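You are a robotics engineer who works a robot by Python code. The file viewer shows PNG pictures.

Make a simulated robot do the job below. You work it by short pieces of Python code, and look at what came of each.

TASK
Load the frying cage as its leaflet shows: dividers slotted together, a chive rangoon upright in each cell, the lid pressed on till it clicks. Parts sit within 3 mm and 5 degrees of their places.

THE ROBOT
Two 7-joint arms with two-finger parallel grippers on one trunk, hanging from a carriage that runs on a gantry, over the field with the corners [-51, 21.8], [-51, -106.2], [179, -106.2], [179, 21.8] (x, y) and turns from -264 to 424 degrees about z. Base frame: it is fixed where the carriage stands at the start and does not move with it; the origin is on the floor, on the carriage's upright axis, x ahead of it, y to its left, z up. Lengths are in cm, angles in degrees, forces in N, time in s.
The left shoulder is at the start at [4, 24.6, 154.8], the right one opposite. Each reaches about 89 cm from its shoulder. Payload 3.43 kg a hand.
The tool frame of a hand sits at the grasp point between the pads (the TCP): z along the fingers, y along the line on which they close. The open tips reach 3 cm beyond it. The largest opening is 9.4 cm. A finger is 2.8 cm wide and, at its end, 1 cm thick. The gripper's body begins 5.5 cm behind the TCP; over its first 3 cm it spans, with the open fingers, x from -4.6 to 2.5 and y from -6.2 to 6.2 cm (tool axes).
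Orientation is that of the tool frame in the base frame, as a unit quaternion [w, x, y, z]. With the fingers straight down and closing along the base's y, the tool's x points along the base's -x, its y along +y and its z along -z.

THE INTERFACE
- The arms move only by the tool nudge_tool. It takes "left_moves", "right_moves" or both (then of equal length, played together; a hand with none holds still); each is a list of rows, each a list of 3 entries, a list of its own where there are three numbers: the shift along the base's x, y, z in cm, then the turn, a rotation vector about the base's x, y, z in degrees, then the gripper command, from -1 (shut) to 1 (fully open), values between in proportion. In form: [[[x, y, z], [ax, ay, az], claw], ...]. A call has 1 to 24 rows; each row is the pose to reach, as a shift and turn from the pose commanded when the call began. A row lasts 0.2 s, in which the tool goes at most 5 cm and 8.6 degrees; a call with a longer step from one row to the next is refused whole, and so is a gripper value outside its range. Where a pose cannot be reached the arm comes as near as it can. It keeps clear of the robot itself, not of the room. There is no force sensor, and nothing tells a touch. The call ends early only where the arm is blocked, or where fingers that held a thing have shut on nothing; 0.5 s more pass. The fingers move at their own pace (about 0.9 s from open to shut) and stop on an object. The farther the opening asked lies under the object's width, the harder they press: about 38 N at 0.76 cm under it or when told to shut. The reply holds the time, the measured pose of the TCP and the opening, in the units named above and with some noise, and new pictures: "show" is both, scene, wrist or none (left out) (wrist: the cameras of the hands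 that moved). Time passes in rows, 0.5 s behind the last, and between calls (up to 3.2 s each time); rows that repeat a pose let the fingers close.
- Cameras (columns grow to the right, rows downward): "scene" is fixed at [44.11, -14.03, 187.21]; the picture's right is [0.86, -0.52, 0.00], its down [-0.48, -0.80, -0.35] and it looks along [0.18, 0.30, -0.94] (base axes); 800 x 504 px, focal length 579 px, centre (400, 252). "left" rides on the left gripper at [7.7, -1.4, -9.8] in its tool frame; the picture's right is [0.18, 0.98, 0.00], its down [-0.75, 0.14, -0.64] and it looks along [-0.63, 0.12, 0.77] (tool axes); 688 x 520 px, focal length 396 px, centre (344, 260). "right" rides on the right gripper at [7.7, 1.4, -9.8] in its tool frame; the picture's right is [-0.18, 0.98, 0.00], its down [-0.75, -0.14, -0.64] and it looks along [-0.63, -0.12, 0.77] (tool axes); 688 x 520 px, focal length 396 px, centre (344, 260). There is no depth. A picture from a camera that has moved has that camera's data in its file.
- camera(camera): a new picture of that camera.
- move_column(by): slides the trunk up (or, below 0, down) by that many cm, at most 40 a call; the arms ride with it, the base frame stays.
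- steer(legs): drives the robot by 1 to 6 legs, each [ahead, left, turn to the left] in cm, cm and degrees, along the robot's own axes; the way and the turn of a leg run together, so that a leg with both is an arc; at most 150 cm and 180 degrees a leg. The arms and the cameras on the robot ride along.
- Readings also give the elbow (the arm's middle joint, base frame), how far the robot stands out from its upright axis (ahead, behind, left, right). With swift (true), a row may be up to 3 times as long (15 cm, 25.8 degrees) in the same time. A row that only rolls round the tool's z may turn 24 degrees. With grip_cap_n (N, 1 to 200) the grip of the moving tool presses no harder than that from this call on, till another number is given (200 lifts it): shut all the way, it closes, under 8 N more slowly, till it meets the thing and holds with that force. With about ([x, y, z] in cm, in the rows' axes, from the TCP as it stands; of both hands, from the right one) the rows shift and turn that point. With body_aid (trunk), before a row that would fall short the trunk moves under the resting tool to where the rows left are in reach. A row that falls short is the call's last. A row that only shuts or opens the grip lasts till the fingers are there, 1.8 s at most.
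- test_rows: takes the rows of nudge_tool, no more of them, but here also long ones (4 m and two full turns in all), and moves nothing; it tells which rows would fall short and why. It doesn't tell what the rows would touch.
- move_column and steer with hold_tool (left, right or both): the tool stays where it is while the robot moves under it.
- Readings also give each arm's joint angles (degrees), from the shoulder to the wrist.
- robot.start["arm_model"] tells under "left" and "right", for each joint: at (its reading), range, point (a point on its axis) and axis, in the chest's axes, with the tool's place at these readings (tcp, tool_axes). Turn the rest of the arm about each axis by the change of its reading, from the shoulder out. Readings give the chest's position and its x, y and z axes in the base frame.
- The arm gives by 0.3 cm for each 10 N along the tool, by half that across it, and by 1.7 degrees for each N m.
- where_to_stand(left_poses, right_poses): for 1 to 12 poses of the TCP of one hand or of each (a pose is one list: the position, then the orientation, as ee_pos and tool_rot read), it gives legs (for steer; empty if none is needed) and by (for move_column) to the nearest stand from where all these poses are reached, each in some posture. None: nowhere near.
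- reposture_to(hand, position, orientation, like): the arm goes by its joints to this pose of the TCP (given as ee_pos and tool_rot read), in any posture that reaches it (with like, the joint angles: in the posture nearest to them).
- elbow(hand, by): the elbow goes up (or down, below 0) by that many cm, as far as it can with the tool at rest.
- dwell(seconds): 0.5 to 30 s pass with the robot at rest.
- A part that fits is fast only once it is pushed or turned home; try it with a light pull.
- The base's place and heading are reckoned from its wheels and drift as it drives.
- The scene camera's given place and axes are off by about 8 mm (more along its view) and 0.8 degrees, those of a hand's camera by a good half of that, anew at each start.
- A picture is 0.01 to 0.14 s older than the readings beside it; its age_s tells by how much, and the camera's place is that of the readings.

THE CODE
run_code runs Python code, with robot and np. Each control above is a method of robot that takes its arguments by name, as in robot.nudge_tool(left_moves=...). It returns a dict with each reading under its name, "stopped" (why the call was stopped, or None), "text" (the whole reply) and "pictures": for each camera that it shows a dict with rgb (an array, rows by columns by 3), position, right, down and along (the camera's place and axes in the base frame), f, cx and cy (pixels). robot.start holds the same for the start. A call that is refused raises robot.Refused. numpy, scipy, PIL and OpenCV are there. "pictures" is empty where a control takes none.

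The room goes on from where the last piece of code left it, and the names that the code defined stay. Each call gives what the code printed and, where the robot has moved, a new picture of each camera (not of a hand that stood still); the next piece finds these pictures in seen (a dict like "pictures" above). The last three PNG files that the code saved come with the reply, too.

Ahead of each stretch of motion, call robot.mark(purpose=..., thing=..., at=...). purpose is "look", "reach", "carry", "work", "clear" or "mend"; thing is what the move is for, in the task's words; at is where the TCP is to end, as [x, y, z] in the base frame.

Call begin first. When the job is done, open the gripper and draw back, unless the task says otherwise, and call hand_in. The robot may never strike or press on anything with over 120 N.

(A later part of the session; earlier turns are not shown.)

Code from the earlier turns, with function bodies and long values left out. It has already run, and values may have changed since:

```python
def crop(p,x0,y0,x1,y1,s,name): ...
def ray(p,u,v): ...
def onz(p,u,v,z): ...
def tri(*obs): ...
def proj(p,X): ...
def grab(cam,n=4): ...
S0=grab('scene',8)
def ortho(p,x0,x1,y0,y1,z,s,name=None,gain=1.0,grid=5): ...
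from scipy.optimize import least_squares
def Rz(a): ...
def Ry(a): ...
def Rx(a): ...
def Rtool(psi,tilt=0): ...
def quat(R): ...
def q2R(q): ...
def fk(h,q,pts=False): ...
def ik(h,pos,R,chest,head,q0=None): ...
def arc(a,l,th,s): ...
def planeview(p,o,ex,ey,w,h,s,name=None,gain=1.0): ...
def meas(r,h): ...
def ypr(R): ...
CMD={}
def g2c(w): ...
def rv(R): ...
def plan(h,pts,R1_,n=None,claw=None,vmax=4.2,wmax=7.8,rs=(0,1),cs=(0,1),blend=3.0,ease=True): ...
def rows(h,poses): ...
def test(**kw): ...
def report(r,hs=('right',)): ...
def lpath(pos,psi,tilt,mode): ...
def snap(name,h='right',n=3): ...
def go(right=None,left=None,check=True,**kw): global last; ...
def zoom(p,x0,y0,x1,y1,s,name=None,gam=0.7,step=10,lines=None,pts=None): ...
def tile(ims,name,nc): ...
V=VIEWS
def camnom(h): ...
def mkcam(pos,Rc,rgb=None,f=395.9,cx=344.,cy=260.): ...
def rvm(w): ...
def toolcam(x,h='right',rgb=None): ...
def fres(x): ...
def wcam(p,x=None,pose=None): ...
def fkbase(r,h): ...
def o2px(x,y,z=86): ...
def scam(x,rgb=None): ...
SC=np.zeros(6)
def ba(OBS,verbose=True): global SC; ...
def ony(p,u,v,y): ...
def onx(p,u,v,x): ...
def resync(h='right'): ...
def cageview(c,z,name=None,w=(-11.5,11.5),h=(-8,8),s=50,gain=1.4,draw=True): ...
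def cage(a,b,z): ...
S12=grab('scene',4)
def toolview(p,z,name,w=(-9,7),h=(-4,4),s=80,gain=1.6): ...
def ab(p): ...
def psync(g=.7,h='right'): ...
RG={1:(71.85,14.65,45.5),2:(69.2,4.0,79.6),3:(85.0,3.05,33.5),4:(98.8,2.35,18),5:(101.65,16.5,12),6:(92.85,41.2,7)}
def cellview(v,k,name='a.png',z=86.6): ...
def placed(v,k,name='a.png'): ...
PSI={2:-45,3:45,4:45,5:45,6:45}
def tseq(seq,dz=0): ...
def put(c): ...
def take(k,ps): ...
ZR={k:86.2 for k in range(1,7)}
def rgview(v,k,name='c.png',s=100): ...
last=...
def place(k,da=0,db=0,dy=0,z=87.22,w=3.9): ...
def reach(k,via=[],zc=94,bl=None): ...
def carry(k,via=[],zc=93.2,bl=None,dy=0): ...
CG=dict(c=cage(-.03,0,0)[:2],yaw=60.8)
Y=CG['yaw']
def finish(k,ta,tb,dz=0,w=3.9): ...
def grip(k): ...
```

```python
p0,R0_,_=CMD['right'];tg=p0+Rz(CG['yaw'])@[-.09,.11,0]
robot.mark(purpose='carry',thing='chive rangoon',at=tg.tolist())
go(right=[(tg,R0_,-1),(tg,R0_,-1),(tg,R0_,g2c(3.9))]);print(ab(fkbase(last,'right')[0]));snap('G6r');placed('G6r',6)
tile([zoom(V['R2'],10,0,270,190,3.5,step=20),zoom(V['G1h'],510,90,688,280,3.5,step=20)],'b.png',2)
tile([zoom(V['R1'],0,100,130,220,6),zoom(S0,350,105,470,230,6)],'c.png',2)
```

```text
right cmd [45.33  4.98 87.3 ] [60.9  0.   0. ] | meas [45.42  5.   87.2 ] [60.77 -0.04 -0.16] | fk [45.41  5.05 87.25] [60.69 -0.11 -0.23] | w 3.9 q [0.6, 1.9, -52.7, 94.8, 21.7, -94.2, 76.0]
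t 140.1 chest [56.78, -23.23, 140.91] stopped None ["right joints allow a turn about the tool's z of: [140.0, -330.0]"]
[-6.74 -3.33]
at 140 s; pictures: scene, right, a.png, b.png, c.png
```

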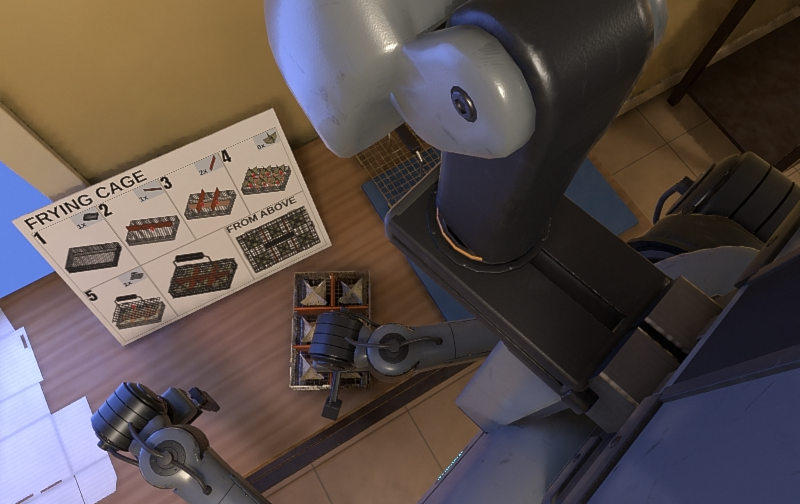

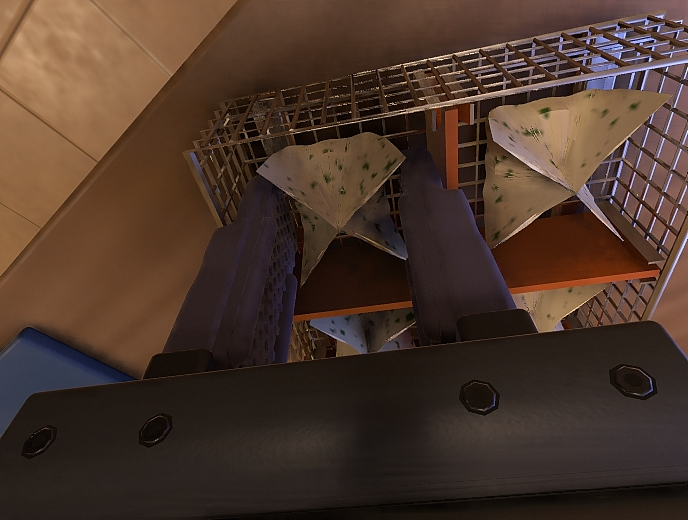

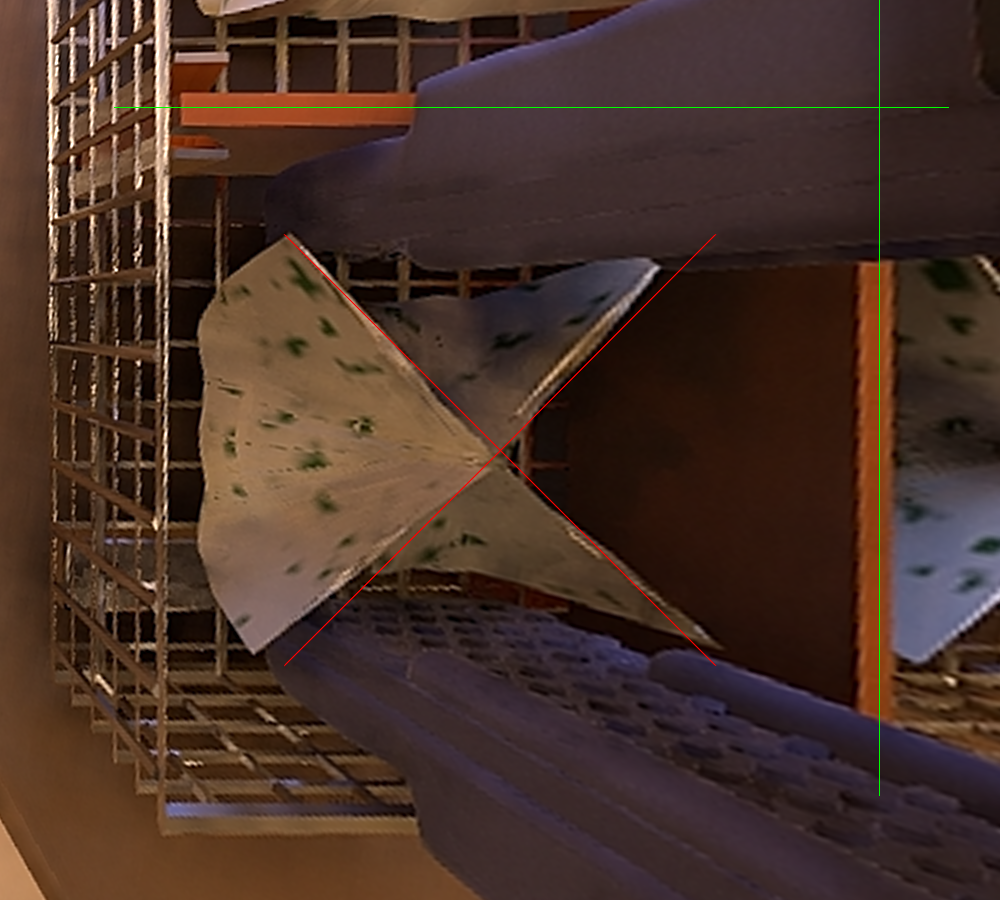

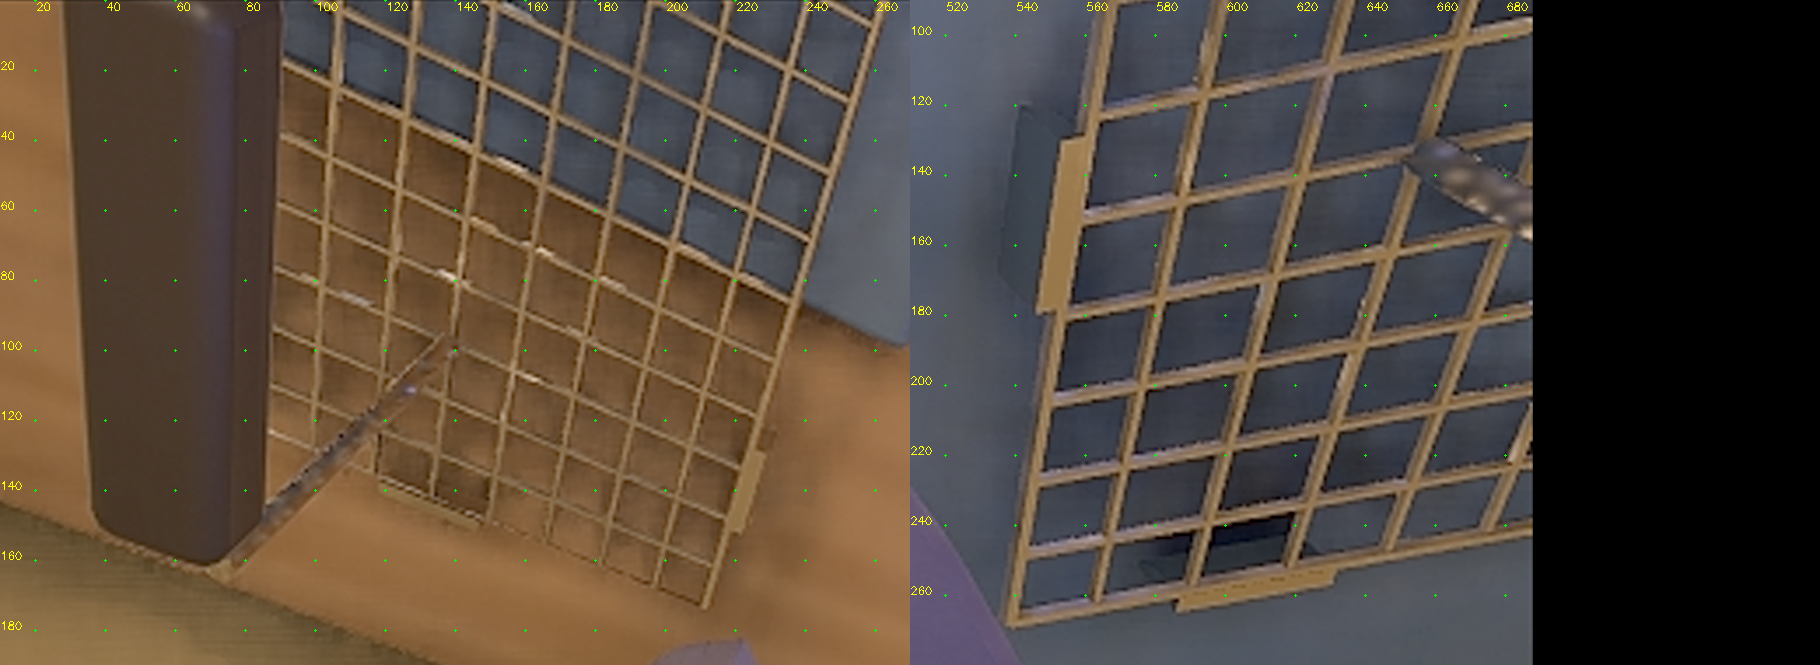

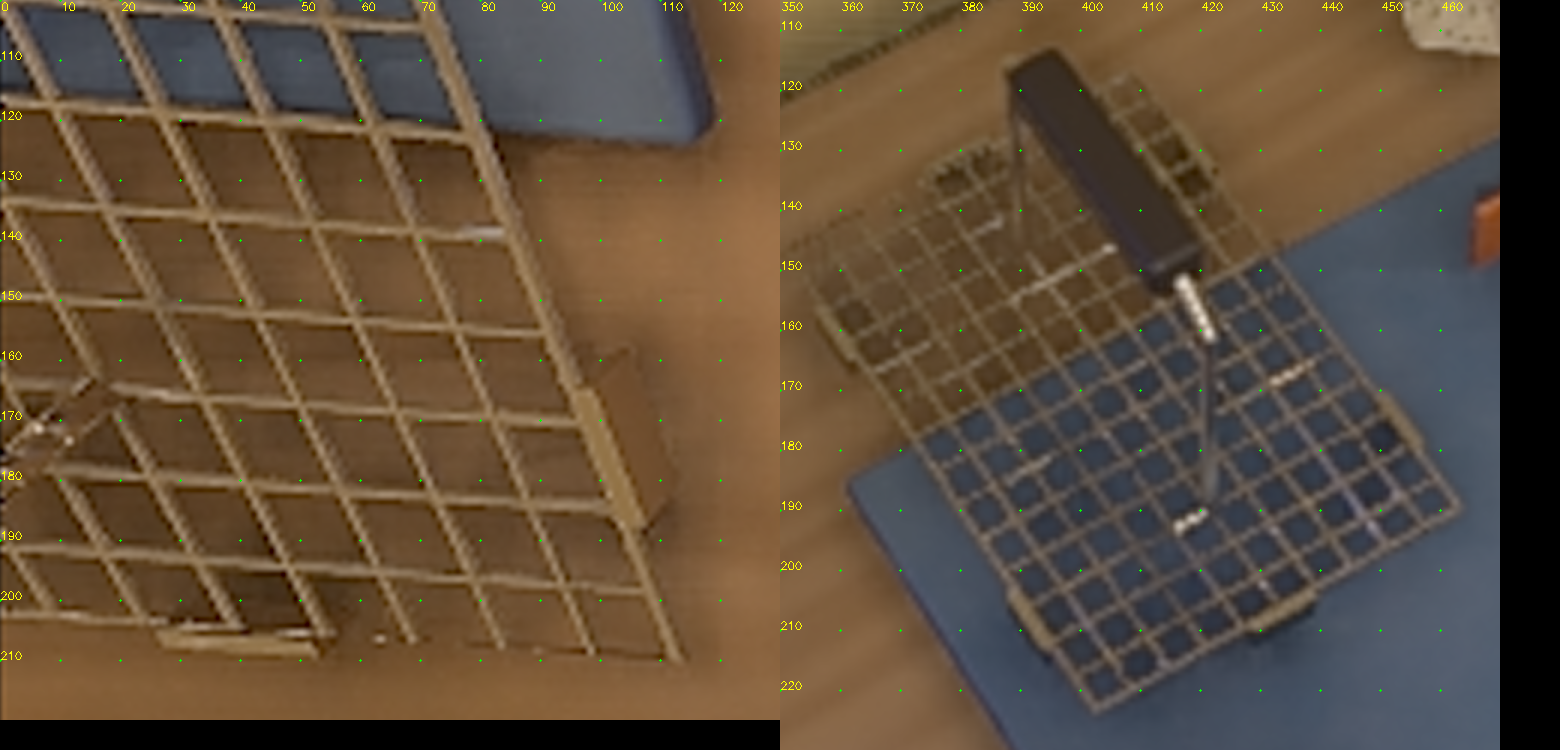

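```python
sc0=scam(SC,S0['rgb']);cR1,cR2,cG=wcam(V['R1']),wcam(V['R2']),wcam(V['G1h'])
LO=[(sc0,(0,0),(402.5,223.3)),(sc0,(10,0),(463,190)),(cG,(10,0),(539.3,268.3)),(cR2,(0,14),(211.5,173.3)),(cR1,(0,14),(113.3,210.3)),(cR2,(5,11),(138.5,97.5)),(cR1,(5,11),(18,165)),(cG,(5,3),(653,134)),(sc0,(5,3),(421,190.3)),(cG,(5,1),(587,146.5)),(cR1,(0,9),(84.5,139))]
def lidP(x,P): return x[:3]+np.asarray(P,float)@(Rz(x[3])@Rx(x[4])@Ry(x[5])).T
def lres(x): return np.concatenate([proj(c,lidP(x,[(i-5)*x[6],(j-7)*x[7],0]))-uv for c,(i,j),uv in LO])
s=least_squares(lres,[74.5,34,84,0,-3,0,1.37,1.45]);LX=s.x;print(LX,s.fun.reshape(-1,2).T)
Rl=Rz(LX[3])@Rx(LX[4])@Ry(LX[5])
def tolid(p): return Rl.T@(p-LX[:3])
def onplane(c,uv,o,n):
    a,d=ray(c,*uv);return a+d*((o-a)@n)/(d@n)
for nm,c,uv in [('leg top far',cR2,(74,163.5)),('leg top near',sc0,(422,161.5)),('wire at grip',sc0,(417,151.5))]: print(nm,tolid(onplane(c,uv,LX[:3],Rl[:,0])))
print(tolid(tri((cR2,74,163.5),(sc0,388.5,115.5))[0]))
def box(h,hw,hl,hh):
    P=np.array([[sx*hw,sy*hl,h+sz*hh] for sz in(-1,1) for sx,sy in[(-1,-1),(1,-1),(1,1),(-1,1)]]);return [P[[0,1,2,3,0]],P[[4,5,6,7,4]]]+[P[[i,i+4]] for i in range(4)]
def lidlines(H):
    w,l=5*LX[6],7*LX[7]
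    return [np.array([[-w,-l,0],[w,-l,0],[w,l,0],[-w,l,0],[-w,-l,0]]),np.array([[0,-4*LX[7],0],[0,-4*LX[7],H],[0,4*LX[7],H],[0,4*LX[7],0]])]+box(H,.95,4.5,.95)
H=tolid(onplane(cR2,(74,163.5),LX[:3],Rl[:,0]))[2]
tile([zoom(V['R2'],10,0,270,190,3.5,step=20,lines=[proj(cR2,lidP(LX,L)) for L in lidlines(H)]),zoom(S0,350,105,470,230,6,lines=[proj(sc0,lidP(LX,L)) for L in lidlines(H)])],'a.png',2)
print(H,lidP(LX,[0,0,H]))
```

```text
[74.38 34.5  83.58  0.55 -1.3  -2.54  1.38  1.49] [[ 0.89  0.05 -0.96 -0.47 -0.31  0.45 -0.9   1.89  0.38 -0.54  2.18]
 [ 1.   -0.38 -1.27 -0.49 -0.23 -0.03  0.38  0.73 -0.74  0.68 -0.91]]
leg top far [ 0.    5.71 11.23]
leg top near [-0.   -6.54 12.14]
wire at grip [-0.   -4.91 13.28]
[-0.    5.43 11.49]
11.230854379960661 [73.88 34.75 94.79]
at 140 s; pictures: a.png
```

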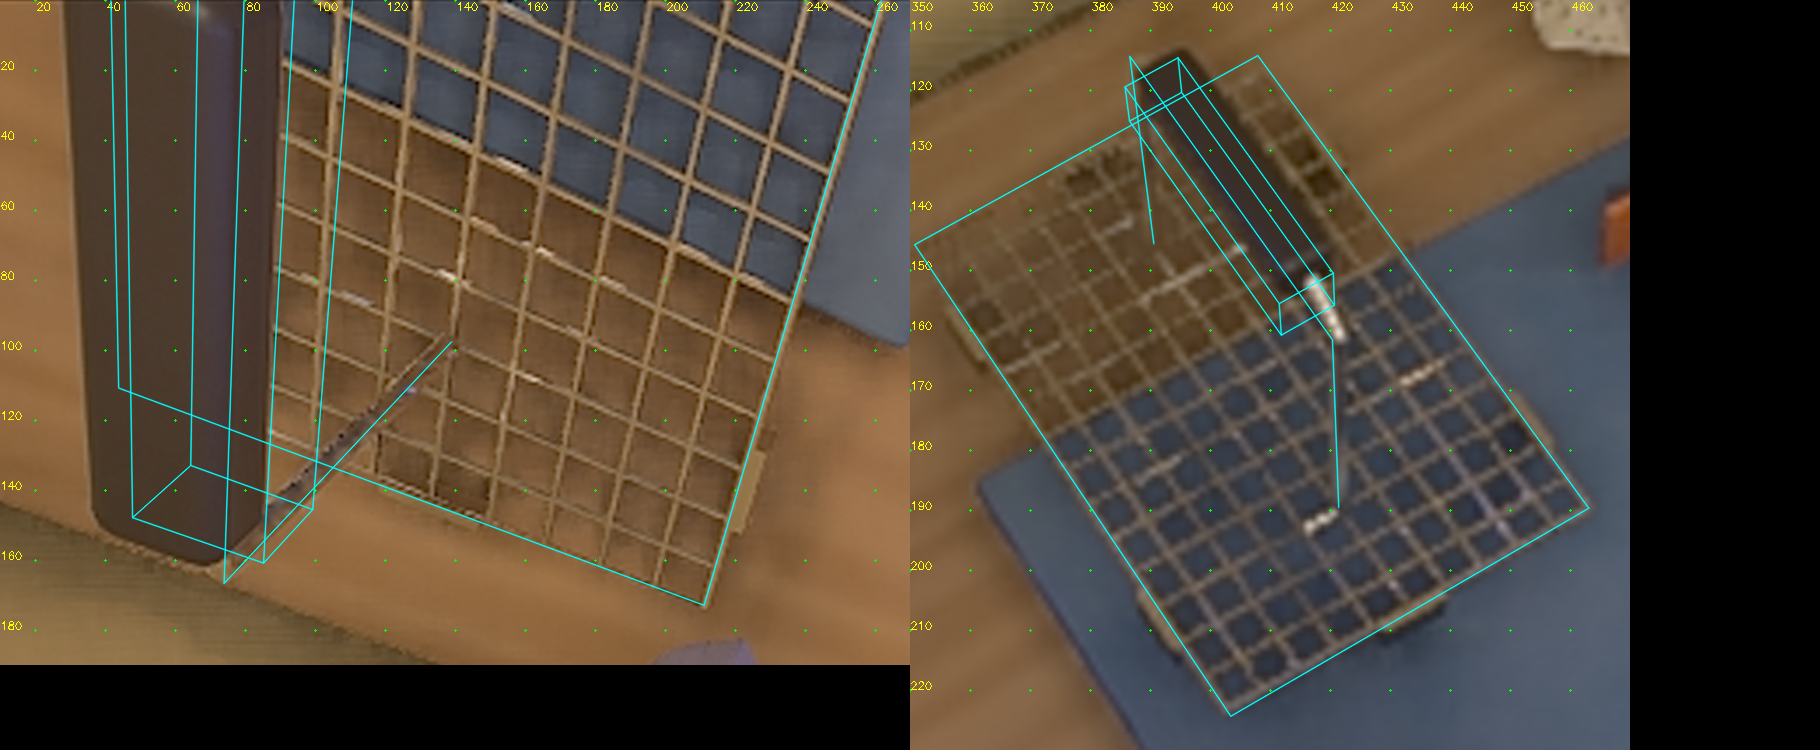

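```python
pR2=[(x/3.5+10,y/3.5) for x,y in [(705,606),(657,589),(603,566),(547,543),(712,566),(664,548),(775,360),(792,300),(810,238),(828,173),(850,100),(676,247),(613,217),(547,184),(480,150),(408,118),(335,84),(462,283),(393,252),(529,312),(714,118),(648,85),(415,44),(318,366),(516,372)]]
pG=[((x-910)/3.5+510,y/3.5+90) for x,y in [(1013,624),(1098,603),(1293,564),(1393,545),(1487,528),(1027,551),(1112,535),(1204,518),(1047,398),(1145,382),(1247,366),(1352,345),(1459,328),(1059,314),(1164,296),(1271,277),(1298,177),(1180,196),(1204,97),(1328,72),(1451,47),(1095,115)]]
pR1=[(x/6,y/6+100) for x,y in [(680,661),(592,652),(648,592),(546,333),(510,236),(473,138),(405,228),(305,222),(205,213),(104,208),(267,124),(58,106),(343,320),(385,412),(432,26),(326,20)]]
pS=[(402.5,223.3),(463,190)]
def nodes(x):
    R=Rz(x[3])@Rx(x[4])@Ry(x[5]);o=[]
    for c,ps in((cR2,pR2),(cG,pG),(cR1,pR1),(sc0,pS)):
        for uv in ps:
            q=R.T@(onplane(c,uv,x[:3],R[:,2])-x[:3]);o.append((c,(round(q[0]/x[6]+5),round(q[1]/x[7]+7)),uv))
    return o
x=LX.copy()
for it in range(3):
    LO=nodes(x);s=least_squares(lambda x:np.r_[lres(x),(x[6]-1.365)/.01,(x[7]-1.455)/.01],x,loss='soft_l1',f_scale=.7);x=s.x
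print(x,np.sqrt(np.diag(np.linalg.inv(s.jac.T@s.jac))),np.abs(s.fun).mean());print([o[1] for o in LO]);print(s.fun)
LX=x;Rl=Rz(LX[3])@Rx(LX[4])@Ry(LX[5])
for nm,c,uv in [('leg top far',cR2,(74,163.5)),('leg top near',sc0,(422,161.5)),('wire at grip',sc0,(417,151.5))]: print(nm,tolid(onplane(c,uv,LX[:3],Rl[:,0])))
H=tolid(onplane(cR2,(74,163.5),LX[:3],Rl[:,0]))[2]
tile([zoom(V['R2'],10,0,270,190,3.5,step=20,lines=[proj(cR2,lidP(LX,L)) for L in lidlines(H)]),zoom(S0,350,105,470,230,6,lines=[proj(sc0,lidP(LX,L)) for L in lidlines(H)])],'a.png',2)
print(H,lidP(LX,[0,0,H]))
```

```text
[74.35 34.48 83.65  0.59 -1.47 -0.06  1.39  1.48] [0.04 0.04 0.07 0.22 0.47 0.44 0.01 0.01] 1.0030610008664647
[(0, 14), (1, 14), (2, 14), (3, 14), (0, 13), (1, 13), (0, 9), (0, 8), (0, 7), (0, 6), (0, 5), (2, 8), (3, 8), (4, 8), (5, 8), (6, 8), (7, 8), (5, 10), (6, 10), (4, 10), (2, 6), (3, 6), (6, 7), (7, 12), (4, 11), (10, 0), (10, 1), (10, 3), (10, 4), (10, 5), (9, 0), (9, 1), (9, 2), (7, 0), (7, 1), (7, 2), (7, 3), (7, 4), (6, 0), (6, 1), (6, 2), (5, 2), (5, 1), (4, 1), (4, 2), (4, 3), (4, 0), (0, 14), (1, 14), (0, 13), (0, 10), (0, 9), (0, 8), (1, 9), (2, 9), (3, 9), (4, 9), (2, 8), (4, 8), (2, 10), (2, 11), (0, 7), (1, 7), (0, 0), (10, 0)]
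[-0.1   1.22 -1.39  0.15 -1.29  0.66 -0.95  1.04  1.7  -0.35  0.08 -1.43
  1.   -0.6   1.08 -0.31  1.15 -0.43  1.54 -0.76  1.13  0.04 -0.7  -1.5
 -0.84 -1.41 -0.59 -0.69 -0.55  0.09  0.4   0.06  1.11  0.35 -0.47 -0.64
  0.69  0.04 -1.52 -0.95 -2.65 -3.37 -2.94 -3.48  0.59  0.26  0.52 -5.93
 -0.59 -1.42 -1.94 -3.11  0.52 -1.28 -0.59  1.37 -1.28  2.46  0.15  2.91
 -3.04 -1.    0.51 -0.9   2.47 -0.57 -2.21  0.33  0.12 -0.28  1.79 -0.98
  3.08 -0.33  4.31 -0.92 -1.91  0.26 -0.17 -0.22  1.53 -0.51  1.06  0.69
  0.89  1.48  0.24  0.2   0.47  0.53  1.65  0.73 -3.65  1.74 -1.06  1.26
 -1.08  1.83 -0.51 -0.13  0.52  0.01  0.58  0.18  0.45 -0.44  1.21  0.3
  0.94  0.08  0.59  0.35  0.34 -0.04 -0.06 -0.69 -0.38 -0.29  1.52 -0.12
  1.06 -0.21  0.61  0.24  0.34 -0.13  0.45  0.26  0.04 -0.13  2.59  2.32]
leg top far [ 0.    6.51 10.18]
leg top near [ 0.   -5.81 10.54]
wire at grip [ 0.   -4.08 11.55]
10.181622673275427 [74.34 34.74 93.82]
at 140 s; pictures: a.png
```

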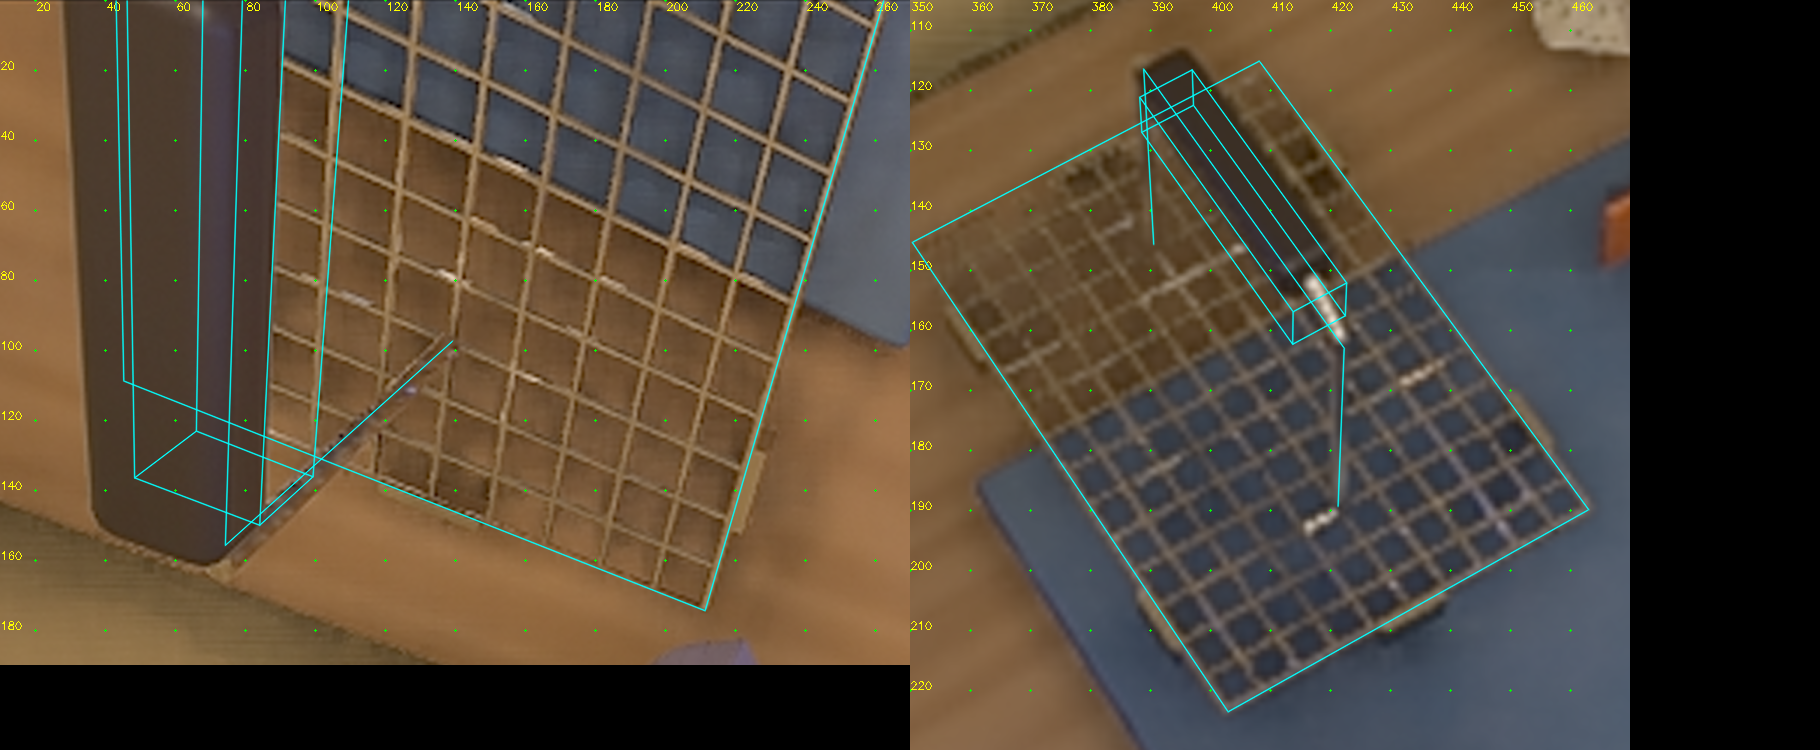

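```python
ALL=list(LO)
for nm,c in(('R2',cR2),('G',cG),('R1',cR1)):
    LO=[o for o in ALL if o[0] is c]
    s=least_squares(lambda x:np.r_[lres(x),(x[6]-1.365)/.001],LX,loss='soft_l1',f_scale=.5);print(nm,s.x,np.abs(s.fun).mean())
SN=grab('scene',4)
tile([zoom(s_,350,105,450,215,5.5) for s_ in(S0,S12,SN)],'a.png',3)
tile([ortho(c,65,84,22,47,84,30,gain=1.4,grid=1) for c in (cR2,cG,sc0)],'b.png',3)
```

```text
R2 [74.14 34.25 84.38 -0.08 -5.28 -1.12  1.36  1.51] 0.9257669458914558
G [74.14 33.85 83.81  0.55 -3.05 -0.64  1.36  1.41] 1.001947355455999
R1 [72.34 33.65 86.    3.12  1.05  5.21  1.37  1.29] 0.40570131507251506
at 140 s; pictures: a.png, b.png
```

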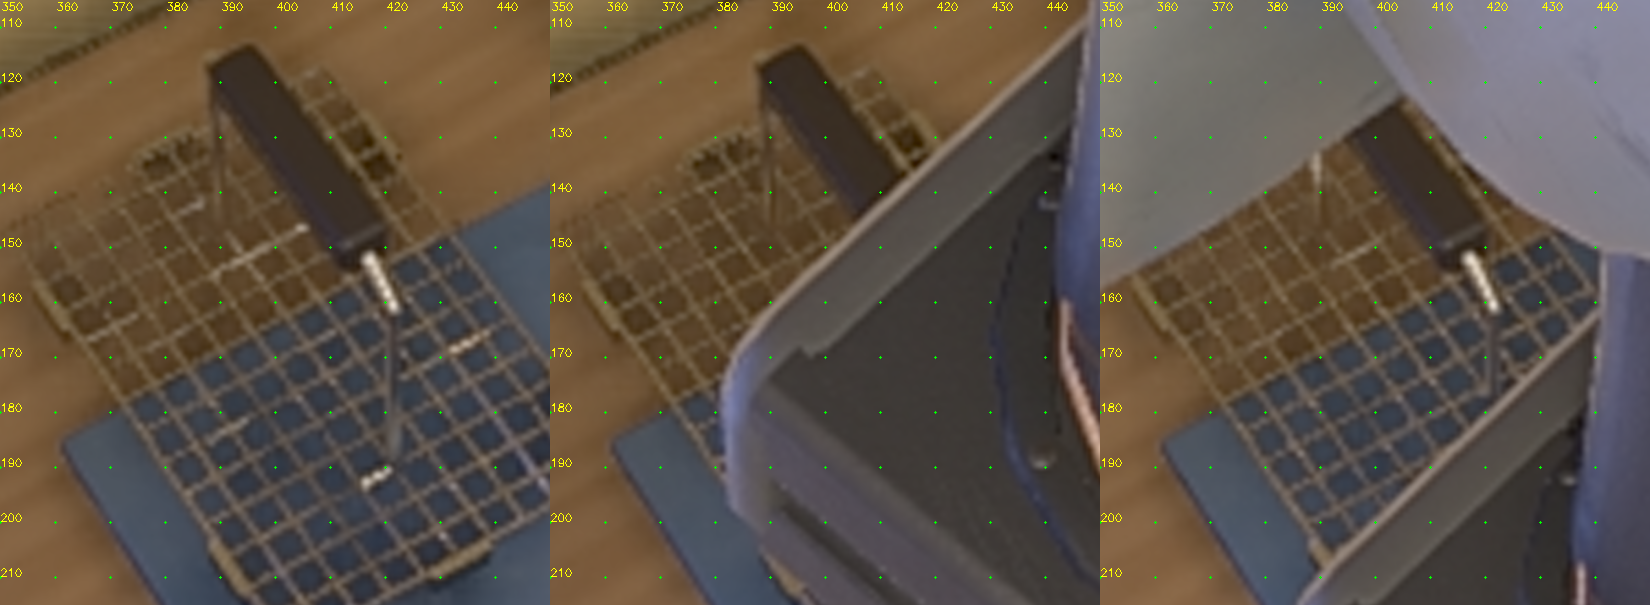

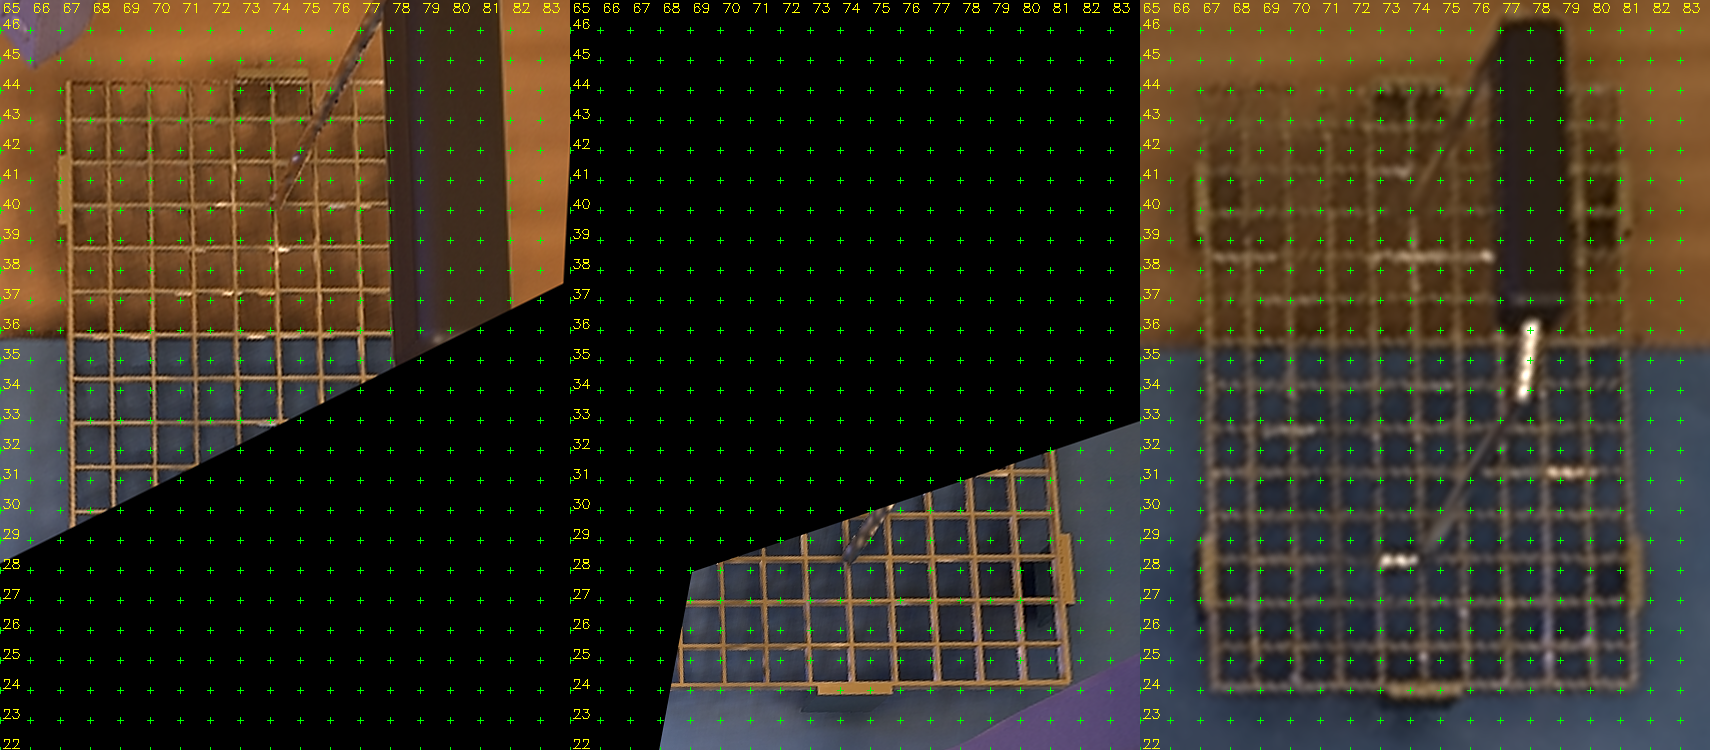

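```python
def node(x,i,j): return [(i-5)*x[6]-np.sign(i-5)*x[8]*(abs(i-5)==5),(j-7)*x[7]-np.sign(j-7)*x[9]*(abs(j-7)==7),0]
def lres(x): return np.concatenate([proj(c,lidP(x,node(x,i,j)))-uv for c,(i,j),uv in LO])
LO=ALL
s=least_squares(lres,np.r_[LX,.1,.1],loss='soft_l1',f_scale=.6);x=s.x
print(x,np.sqrt(np.diag(np.linalg.inv(s.jac.T@s.jac)))*.5,np.abs(s.fun).mean(),node(x,10,14))
LX=x;Rl=Rz(LX[3])@Rx(LX[4])@Ry(LX[5])
for nm,c,uv in [('leg top far',cR2,(74,163.5)),('leg top near',sc0,(422,161.5)),('wire at grip',sc0,(417,151.5))]: print(nm,tolid(onplane(c,uv,LX[:3],Rl[:,0])))
def lidlines(H,H0=10.7,hw=.95,hh=.8):
    w,l,_=node(LX,10,14)
    return [np.array([[-w,-l,0],[w,-l,0],[w,l,0],[-w,l,0],[-w,-l,0]]),np.array([[0,-6,0],[0,-6,H0],[0,-4.5,H],[0,4.5,H],[0,6,H0],[0,6,0]])]+box(H,hw,4.5,hh)
H=11.7
tile([zoom(V['R2'],10,0,270,190,3.5,step=20,lines=[proj(cR2,lidP(LX,L)) for L in lidlines(H)]),zoom(S0,350,105,470,230,6,lines=[proj(sc0,lidP(LX,L)) for L in lidlines(H)])],'a.png',2)
print(H,lidP(LX,[0,0,H]))
for uv in [(554,130.5),(546.5,179),(541.5,119.5),(535.5,168)]: print(tolid(onplane(cG,uv,lidP(LX,[0,-10.5,0]),Rl[:,1])),tolid(onplane(cG,uv,LX[:3],Rl[:,2])))
zoom(V['G1h'],520,105,650,280,7,'b.png',gam=.55);
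```

```text
[74.34 34.48 83.65  0.59 -1.42  0.17  1.41  1.48  0.17  0.17] [0.02 0.02 0.03 0.09 0.2  0.19 0.01 0.   0.02 0.02] 0.7323967875084015 [np.float64(6.897552489276738), np.float64(10.21806444836354), 0]
leg top far [-0.    6.57 10.11]
leg top near [ 0.   -5.76 10.45]
wire at grip [ 0.   -4.02 11.45]
11.7 [74.37 34.77 95.34]
[ -1.1  -10.5   -0.08] [ -1.15 -10.54   0.  ]
[  1.38 -10.5   -0.11] [  1.31 -10.55   0.  ]
[ -1.09 -10.5   -1.46] [ -1.78 -11.15   0.  ]
[  1.47 -10.5   -1.45] [  0.59 -11.15   0.  ]
at 140 s; pictures: a.png, b.png
```

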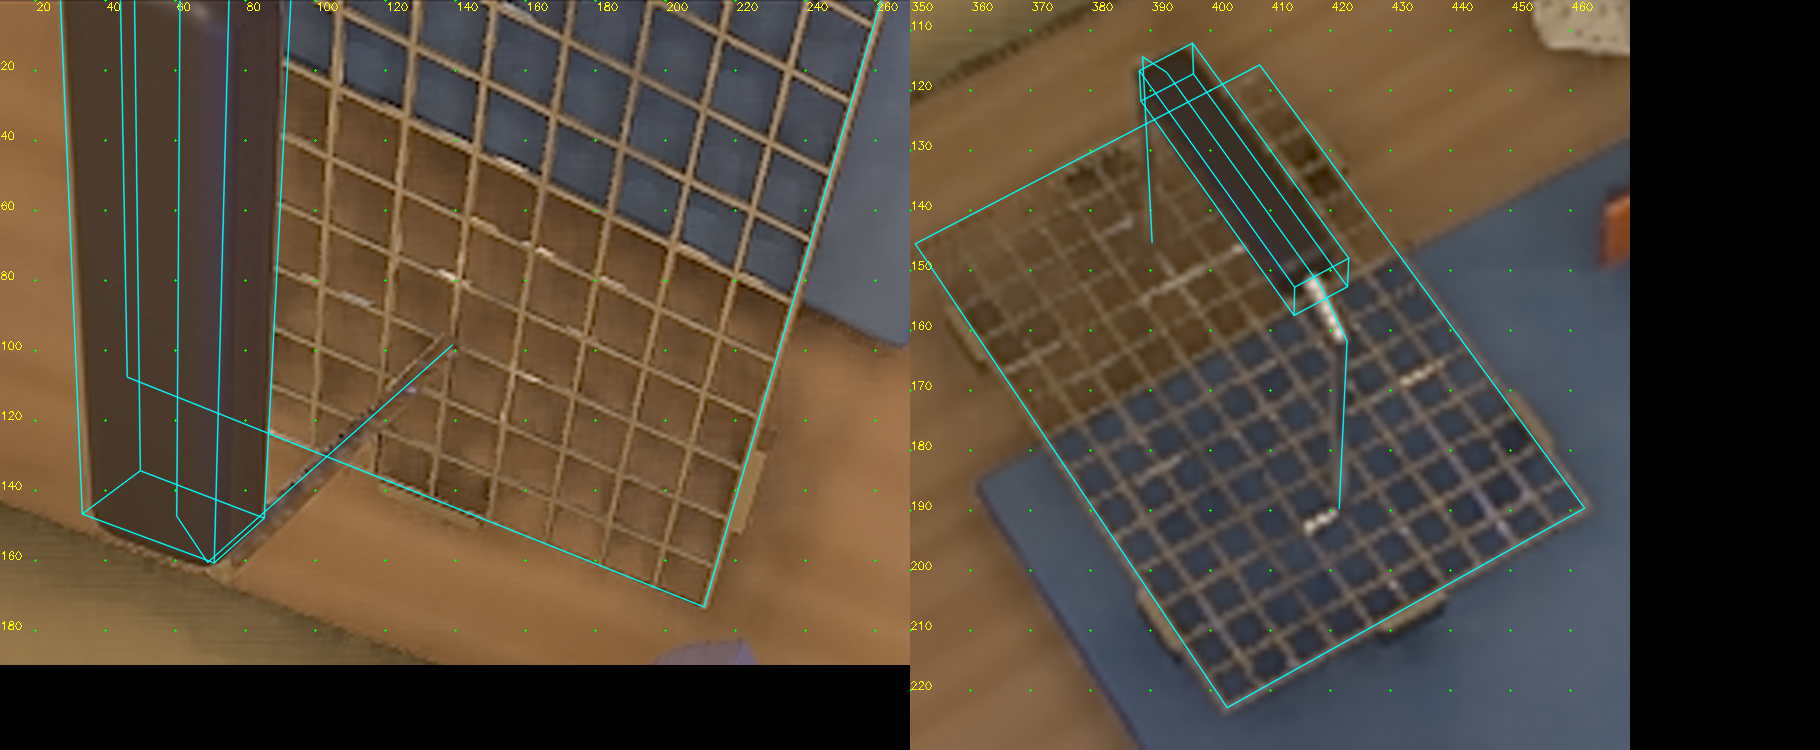

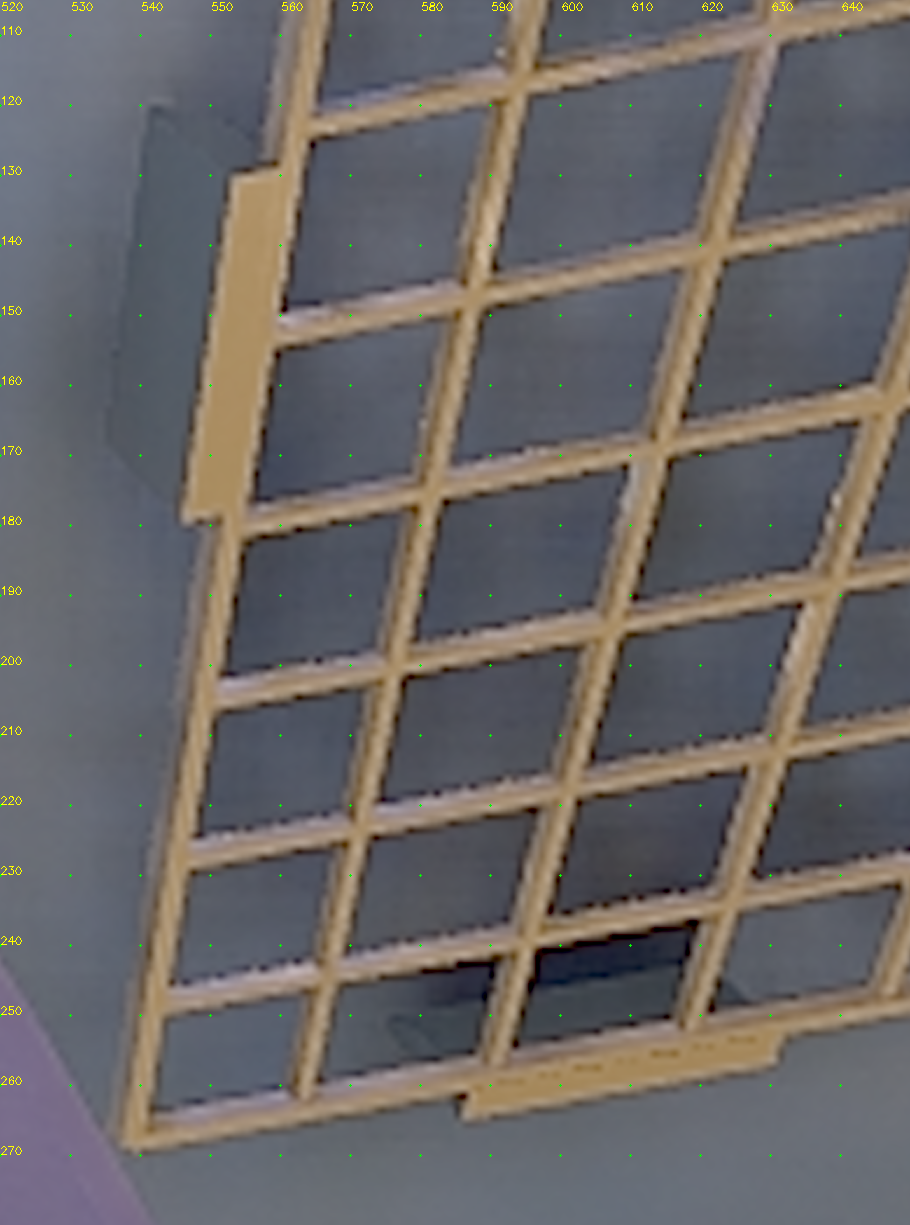

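```python
p0=CMD['right'][0];by=round(last['trunk travel left (down, up)'][1]-.1,2);print(by)
robot.mark(purpose='clear',thing='chive rangoon',at=[float(p0[0]),float(p0[1]),float(p0[2]+by)])
last=robot.move_column(by=by)
for h in CMD: CMD[h][0]=CMD[h][0]+[0,0,by]
report(last,['right','left']);snap('A1',n=4)
cageview(wcam(V['A1']),86.15,'a.png',s=60);print(ab(wcam(V['A1'])['position']))
```

```text
13.8
right cmd [ 45.33   4.98 101.1 ] [60.9  0.   0. ] | meas [ 45.54   4.98 101.05] [60.77 -0.04 -0.16] | fk [ 45.42   5.02 101.  ] [60.79 -0.09 -0.21] | w 3.9 q [0.5, 1.9, -52.6, 94.8, 21.4, -94.1, 76.1]
left cmd [ 17.71   9.22 104.63] [105.7   0.    0. ] | meas [ 17.78   9.24 104.58] [105.69   0.02  -0.16] | fk [ 17.68   9.21 104.63] [105.65   0.01  -0.02] | w 9.41 q [-2.3, -0.3, 6.5, 101.8, -0.1, -99.5, -6.4]
t 142.4 chest [56.69, -23.2, 154.76] stopped None []
[-13.94  -1.97]
at 142 s; pictures: scene, right, left, a.png
```

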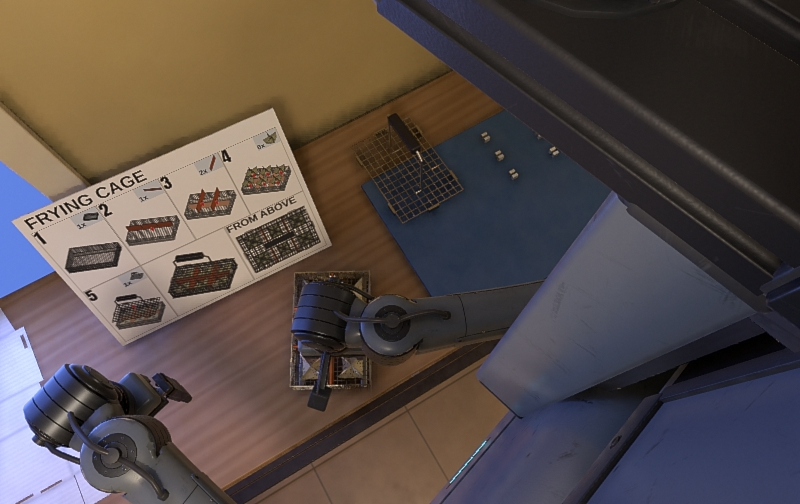

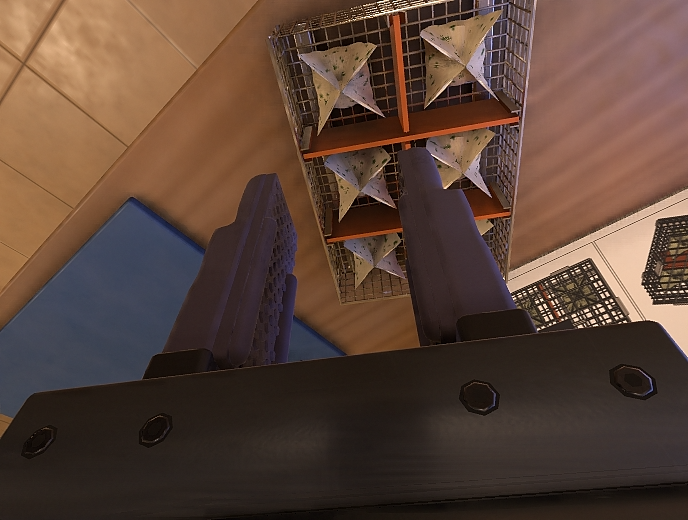

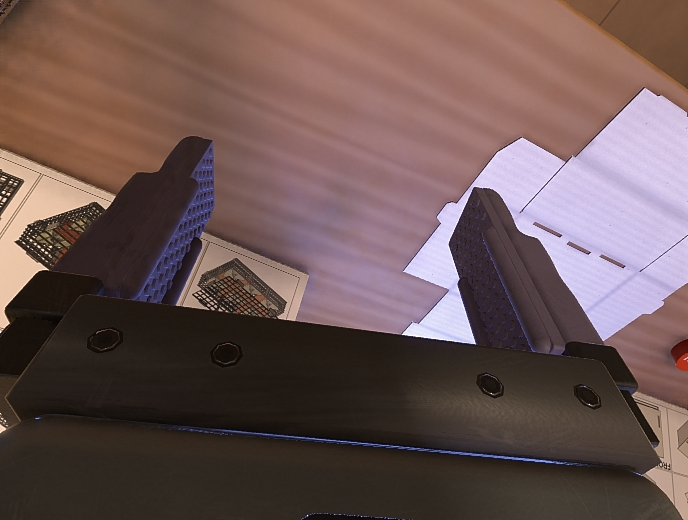

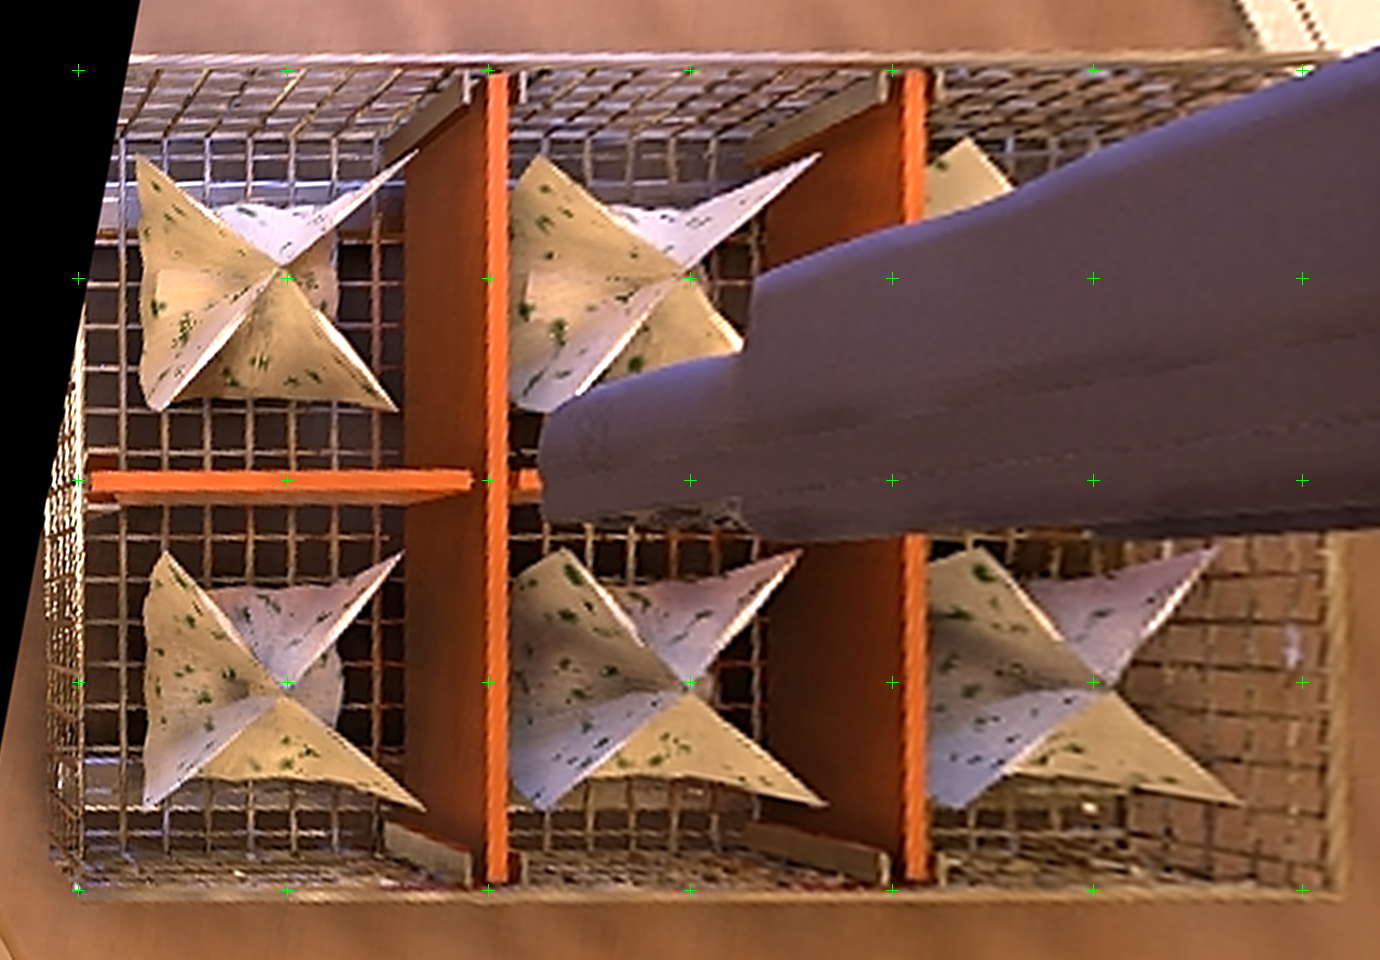

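```python
psync(.5)
tg=[74.3,35.2,101.0]
pp=plan('right',[[72,33,101.8],tg],Rtool(90.6,-3),claw=g2c(5.5),blend=3,vmax=4.6)
ex=[(np.array(p,float),R,0) for p,R in [([74.3,34.9,96],Rtool(90.6,-3)),([74.3,34.9,103],Rtool(90.6)),([62,18,103],Rtool(75)),(cage(0,0,103),Rtool(Y)),(cage(0,0,97.5),Rtool(Y))]]
t=robot.test_rows(right_moves=rows('right',pp+ex))['text'];print(t)
if 'every row' in t:
    robot.mark(purpose='reach',thing='lid',at=tg)
    go(right=pp,grip_cap_n=200);snap('L1',n=4);SL=grab('scene',6)
    cageview(scam(SC,SL['rgb']),86.15,'b.png',s=50)
    ortho(wcam(V['L1']),65,84,27,47,84,55,'a.png',gain=1.4,grid=1)
```

```text
every row is in reach
right cmd [ 74.3  35.2 101. ] [90.6  3.   0. ] | meas [ 74.48  35.18 100.77] [90.25  3.24  0.33] | fk [ 74.34  35.26 100.82] [90.38  3.11  0.28] | w 5.5 q [17.2, 2.7, 11.2, 71.9, -6.6, -92.4, 10.4]
t 145.3 chest [56.68, -23.2, 154.76] stopped None ["right joints allow a turn about the tool's z of: [310.0, -280.0]"]
at 145 s; pictures: scene, right, b.png, a.png
```

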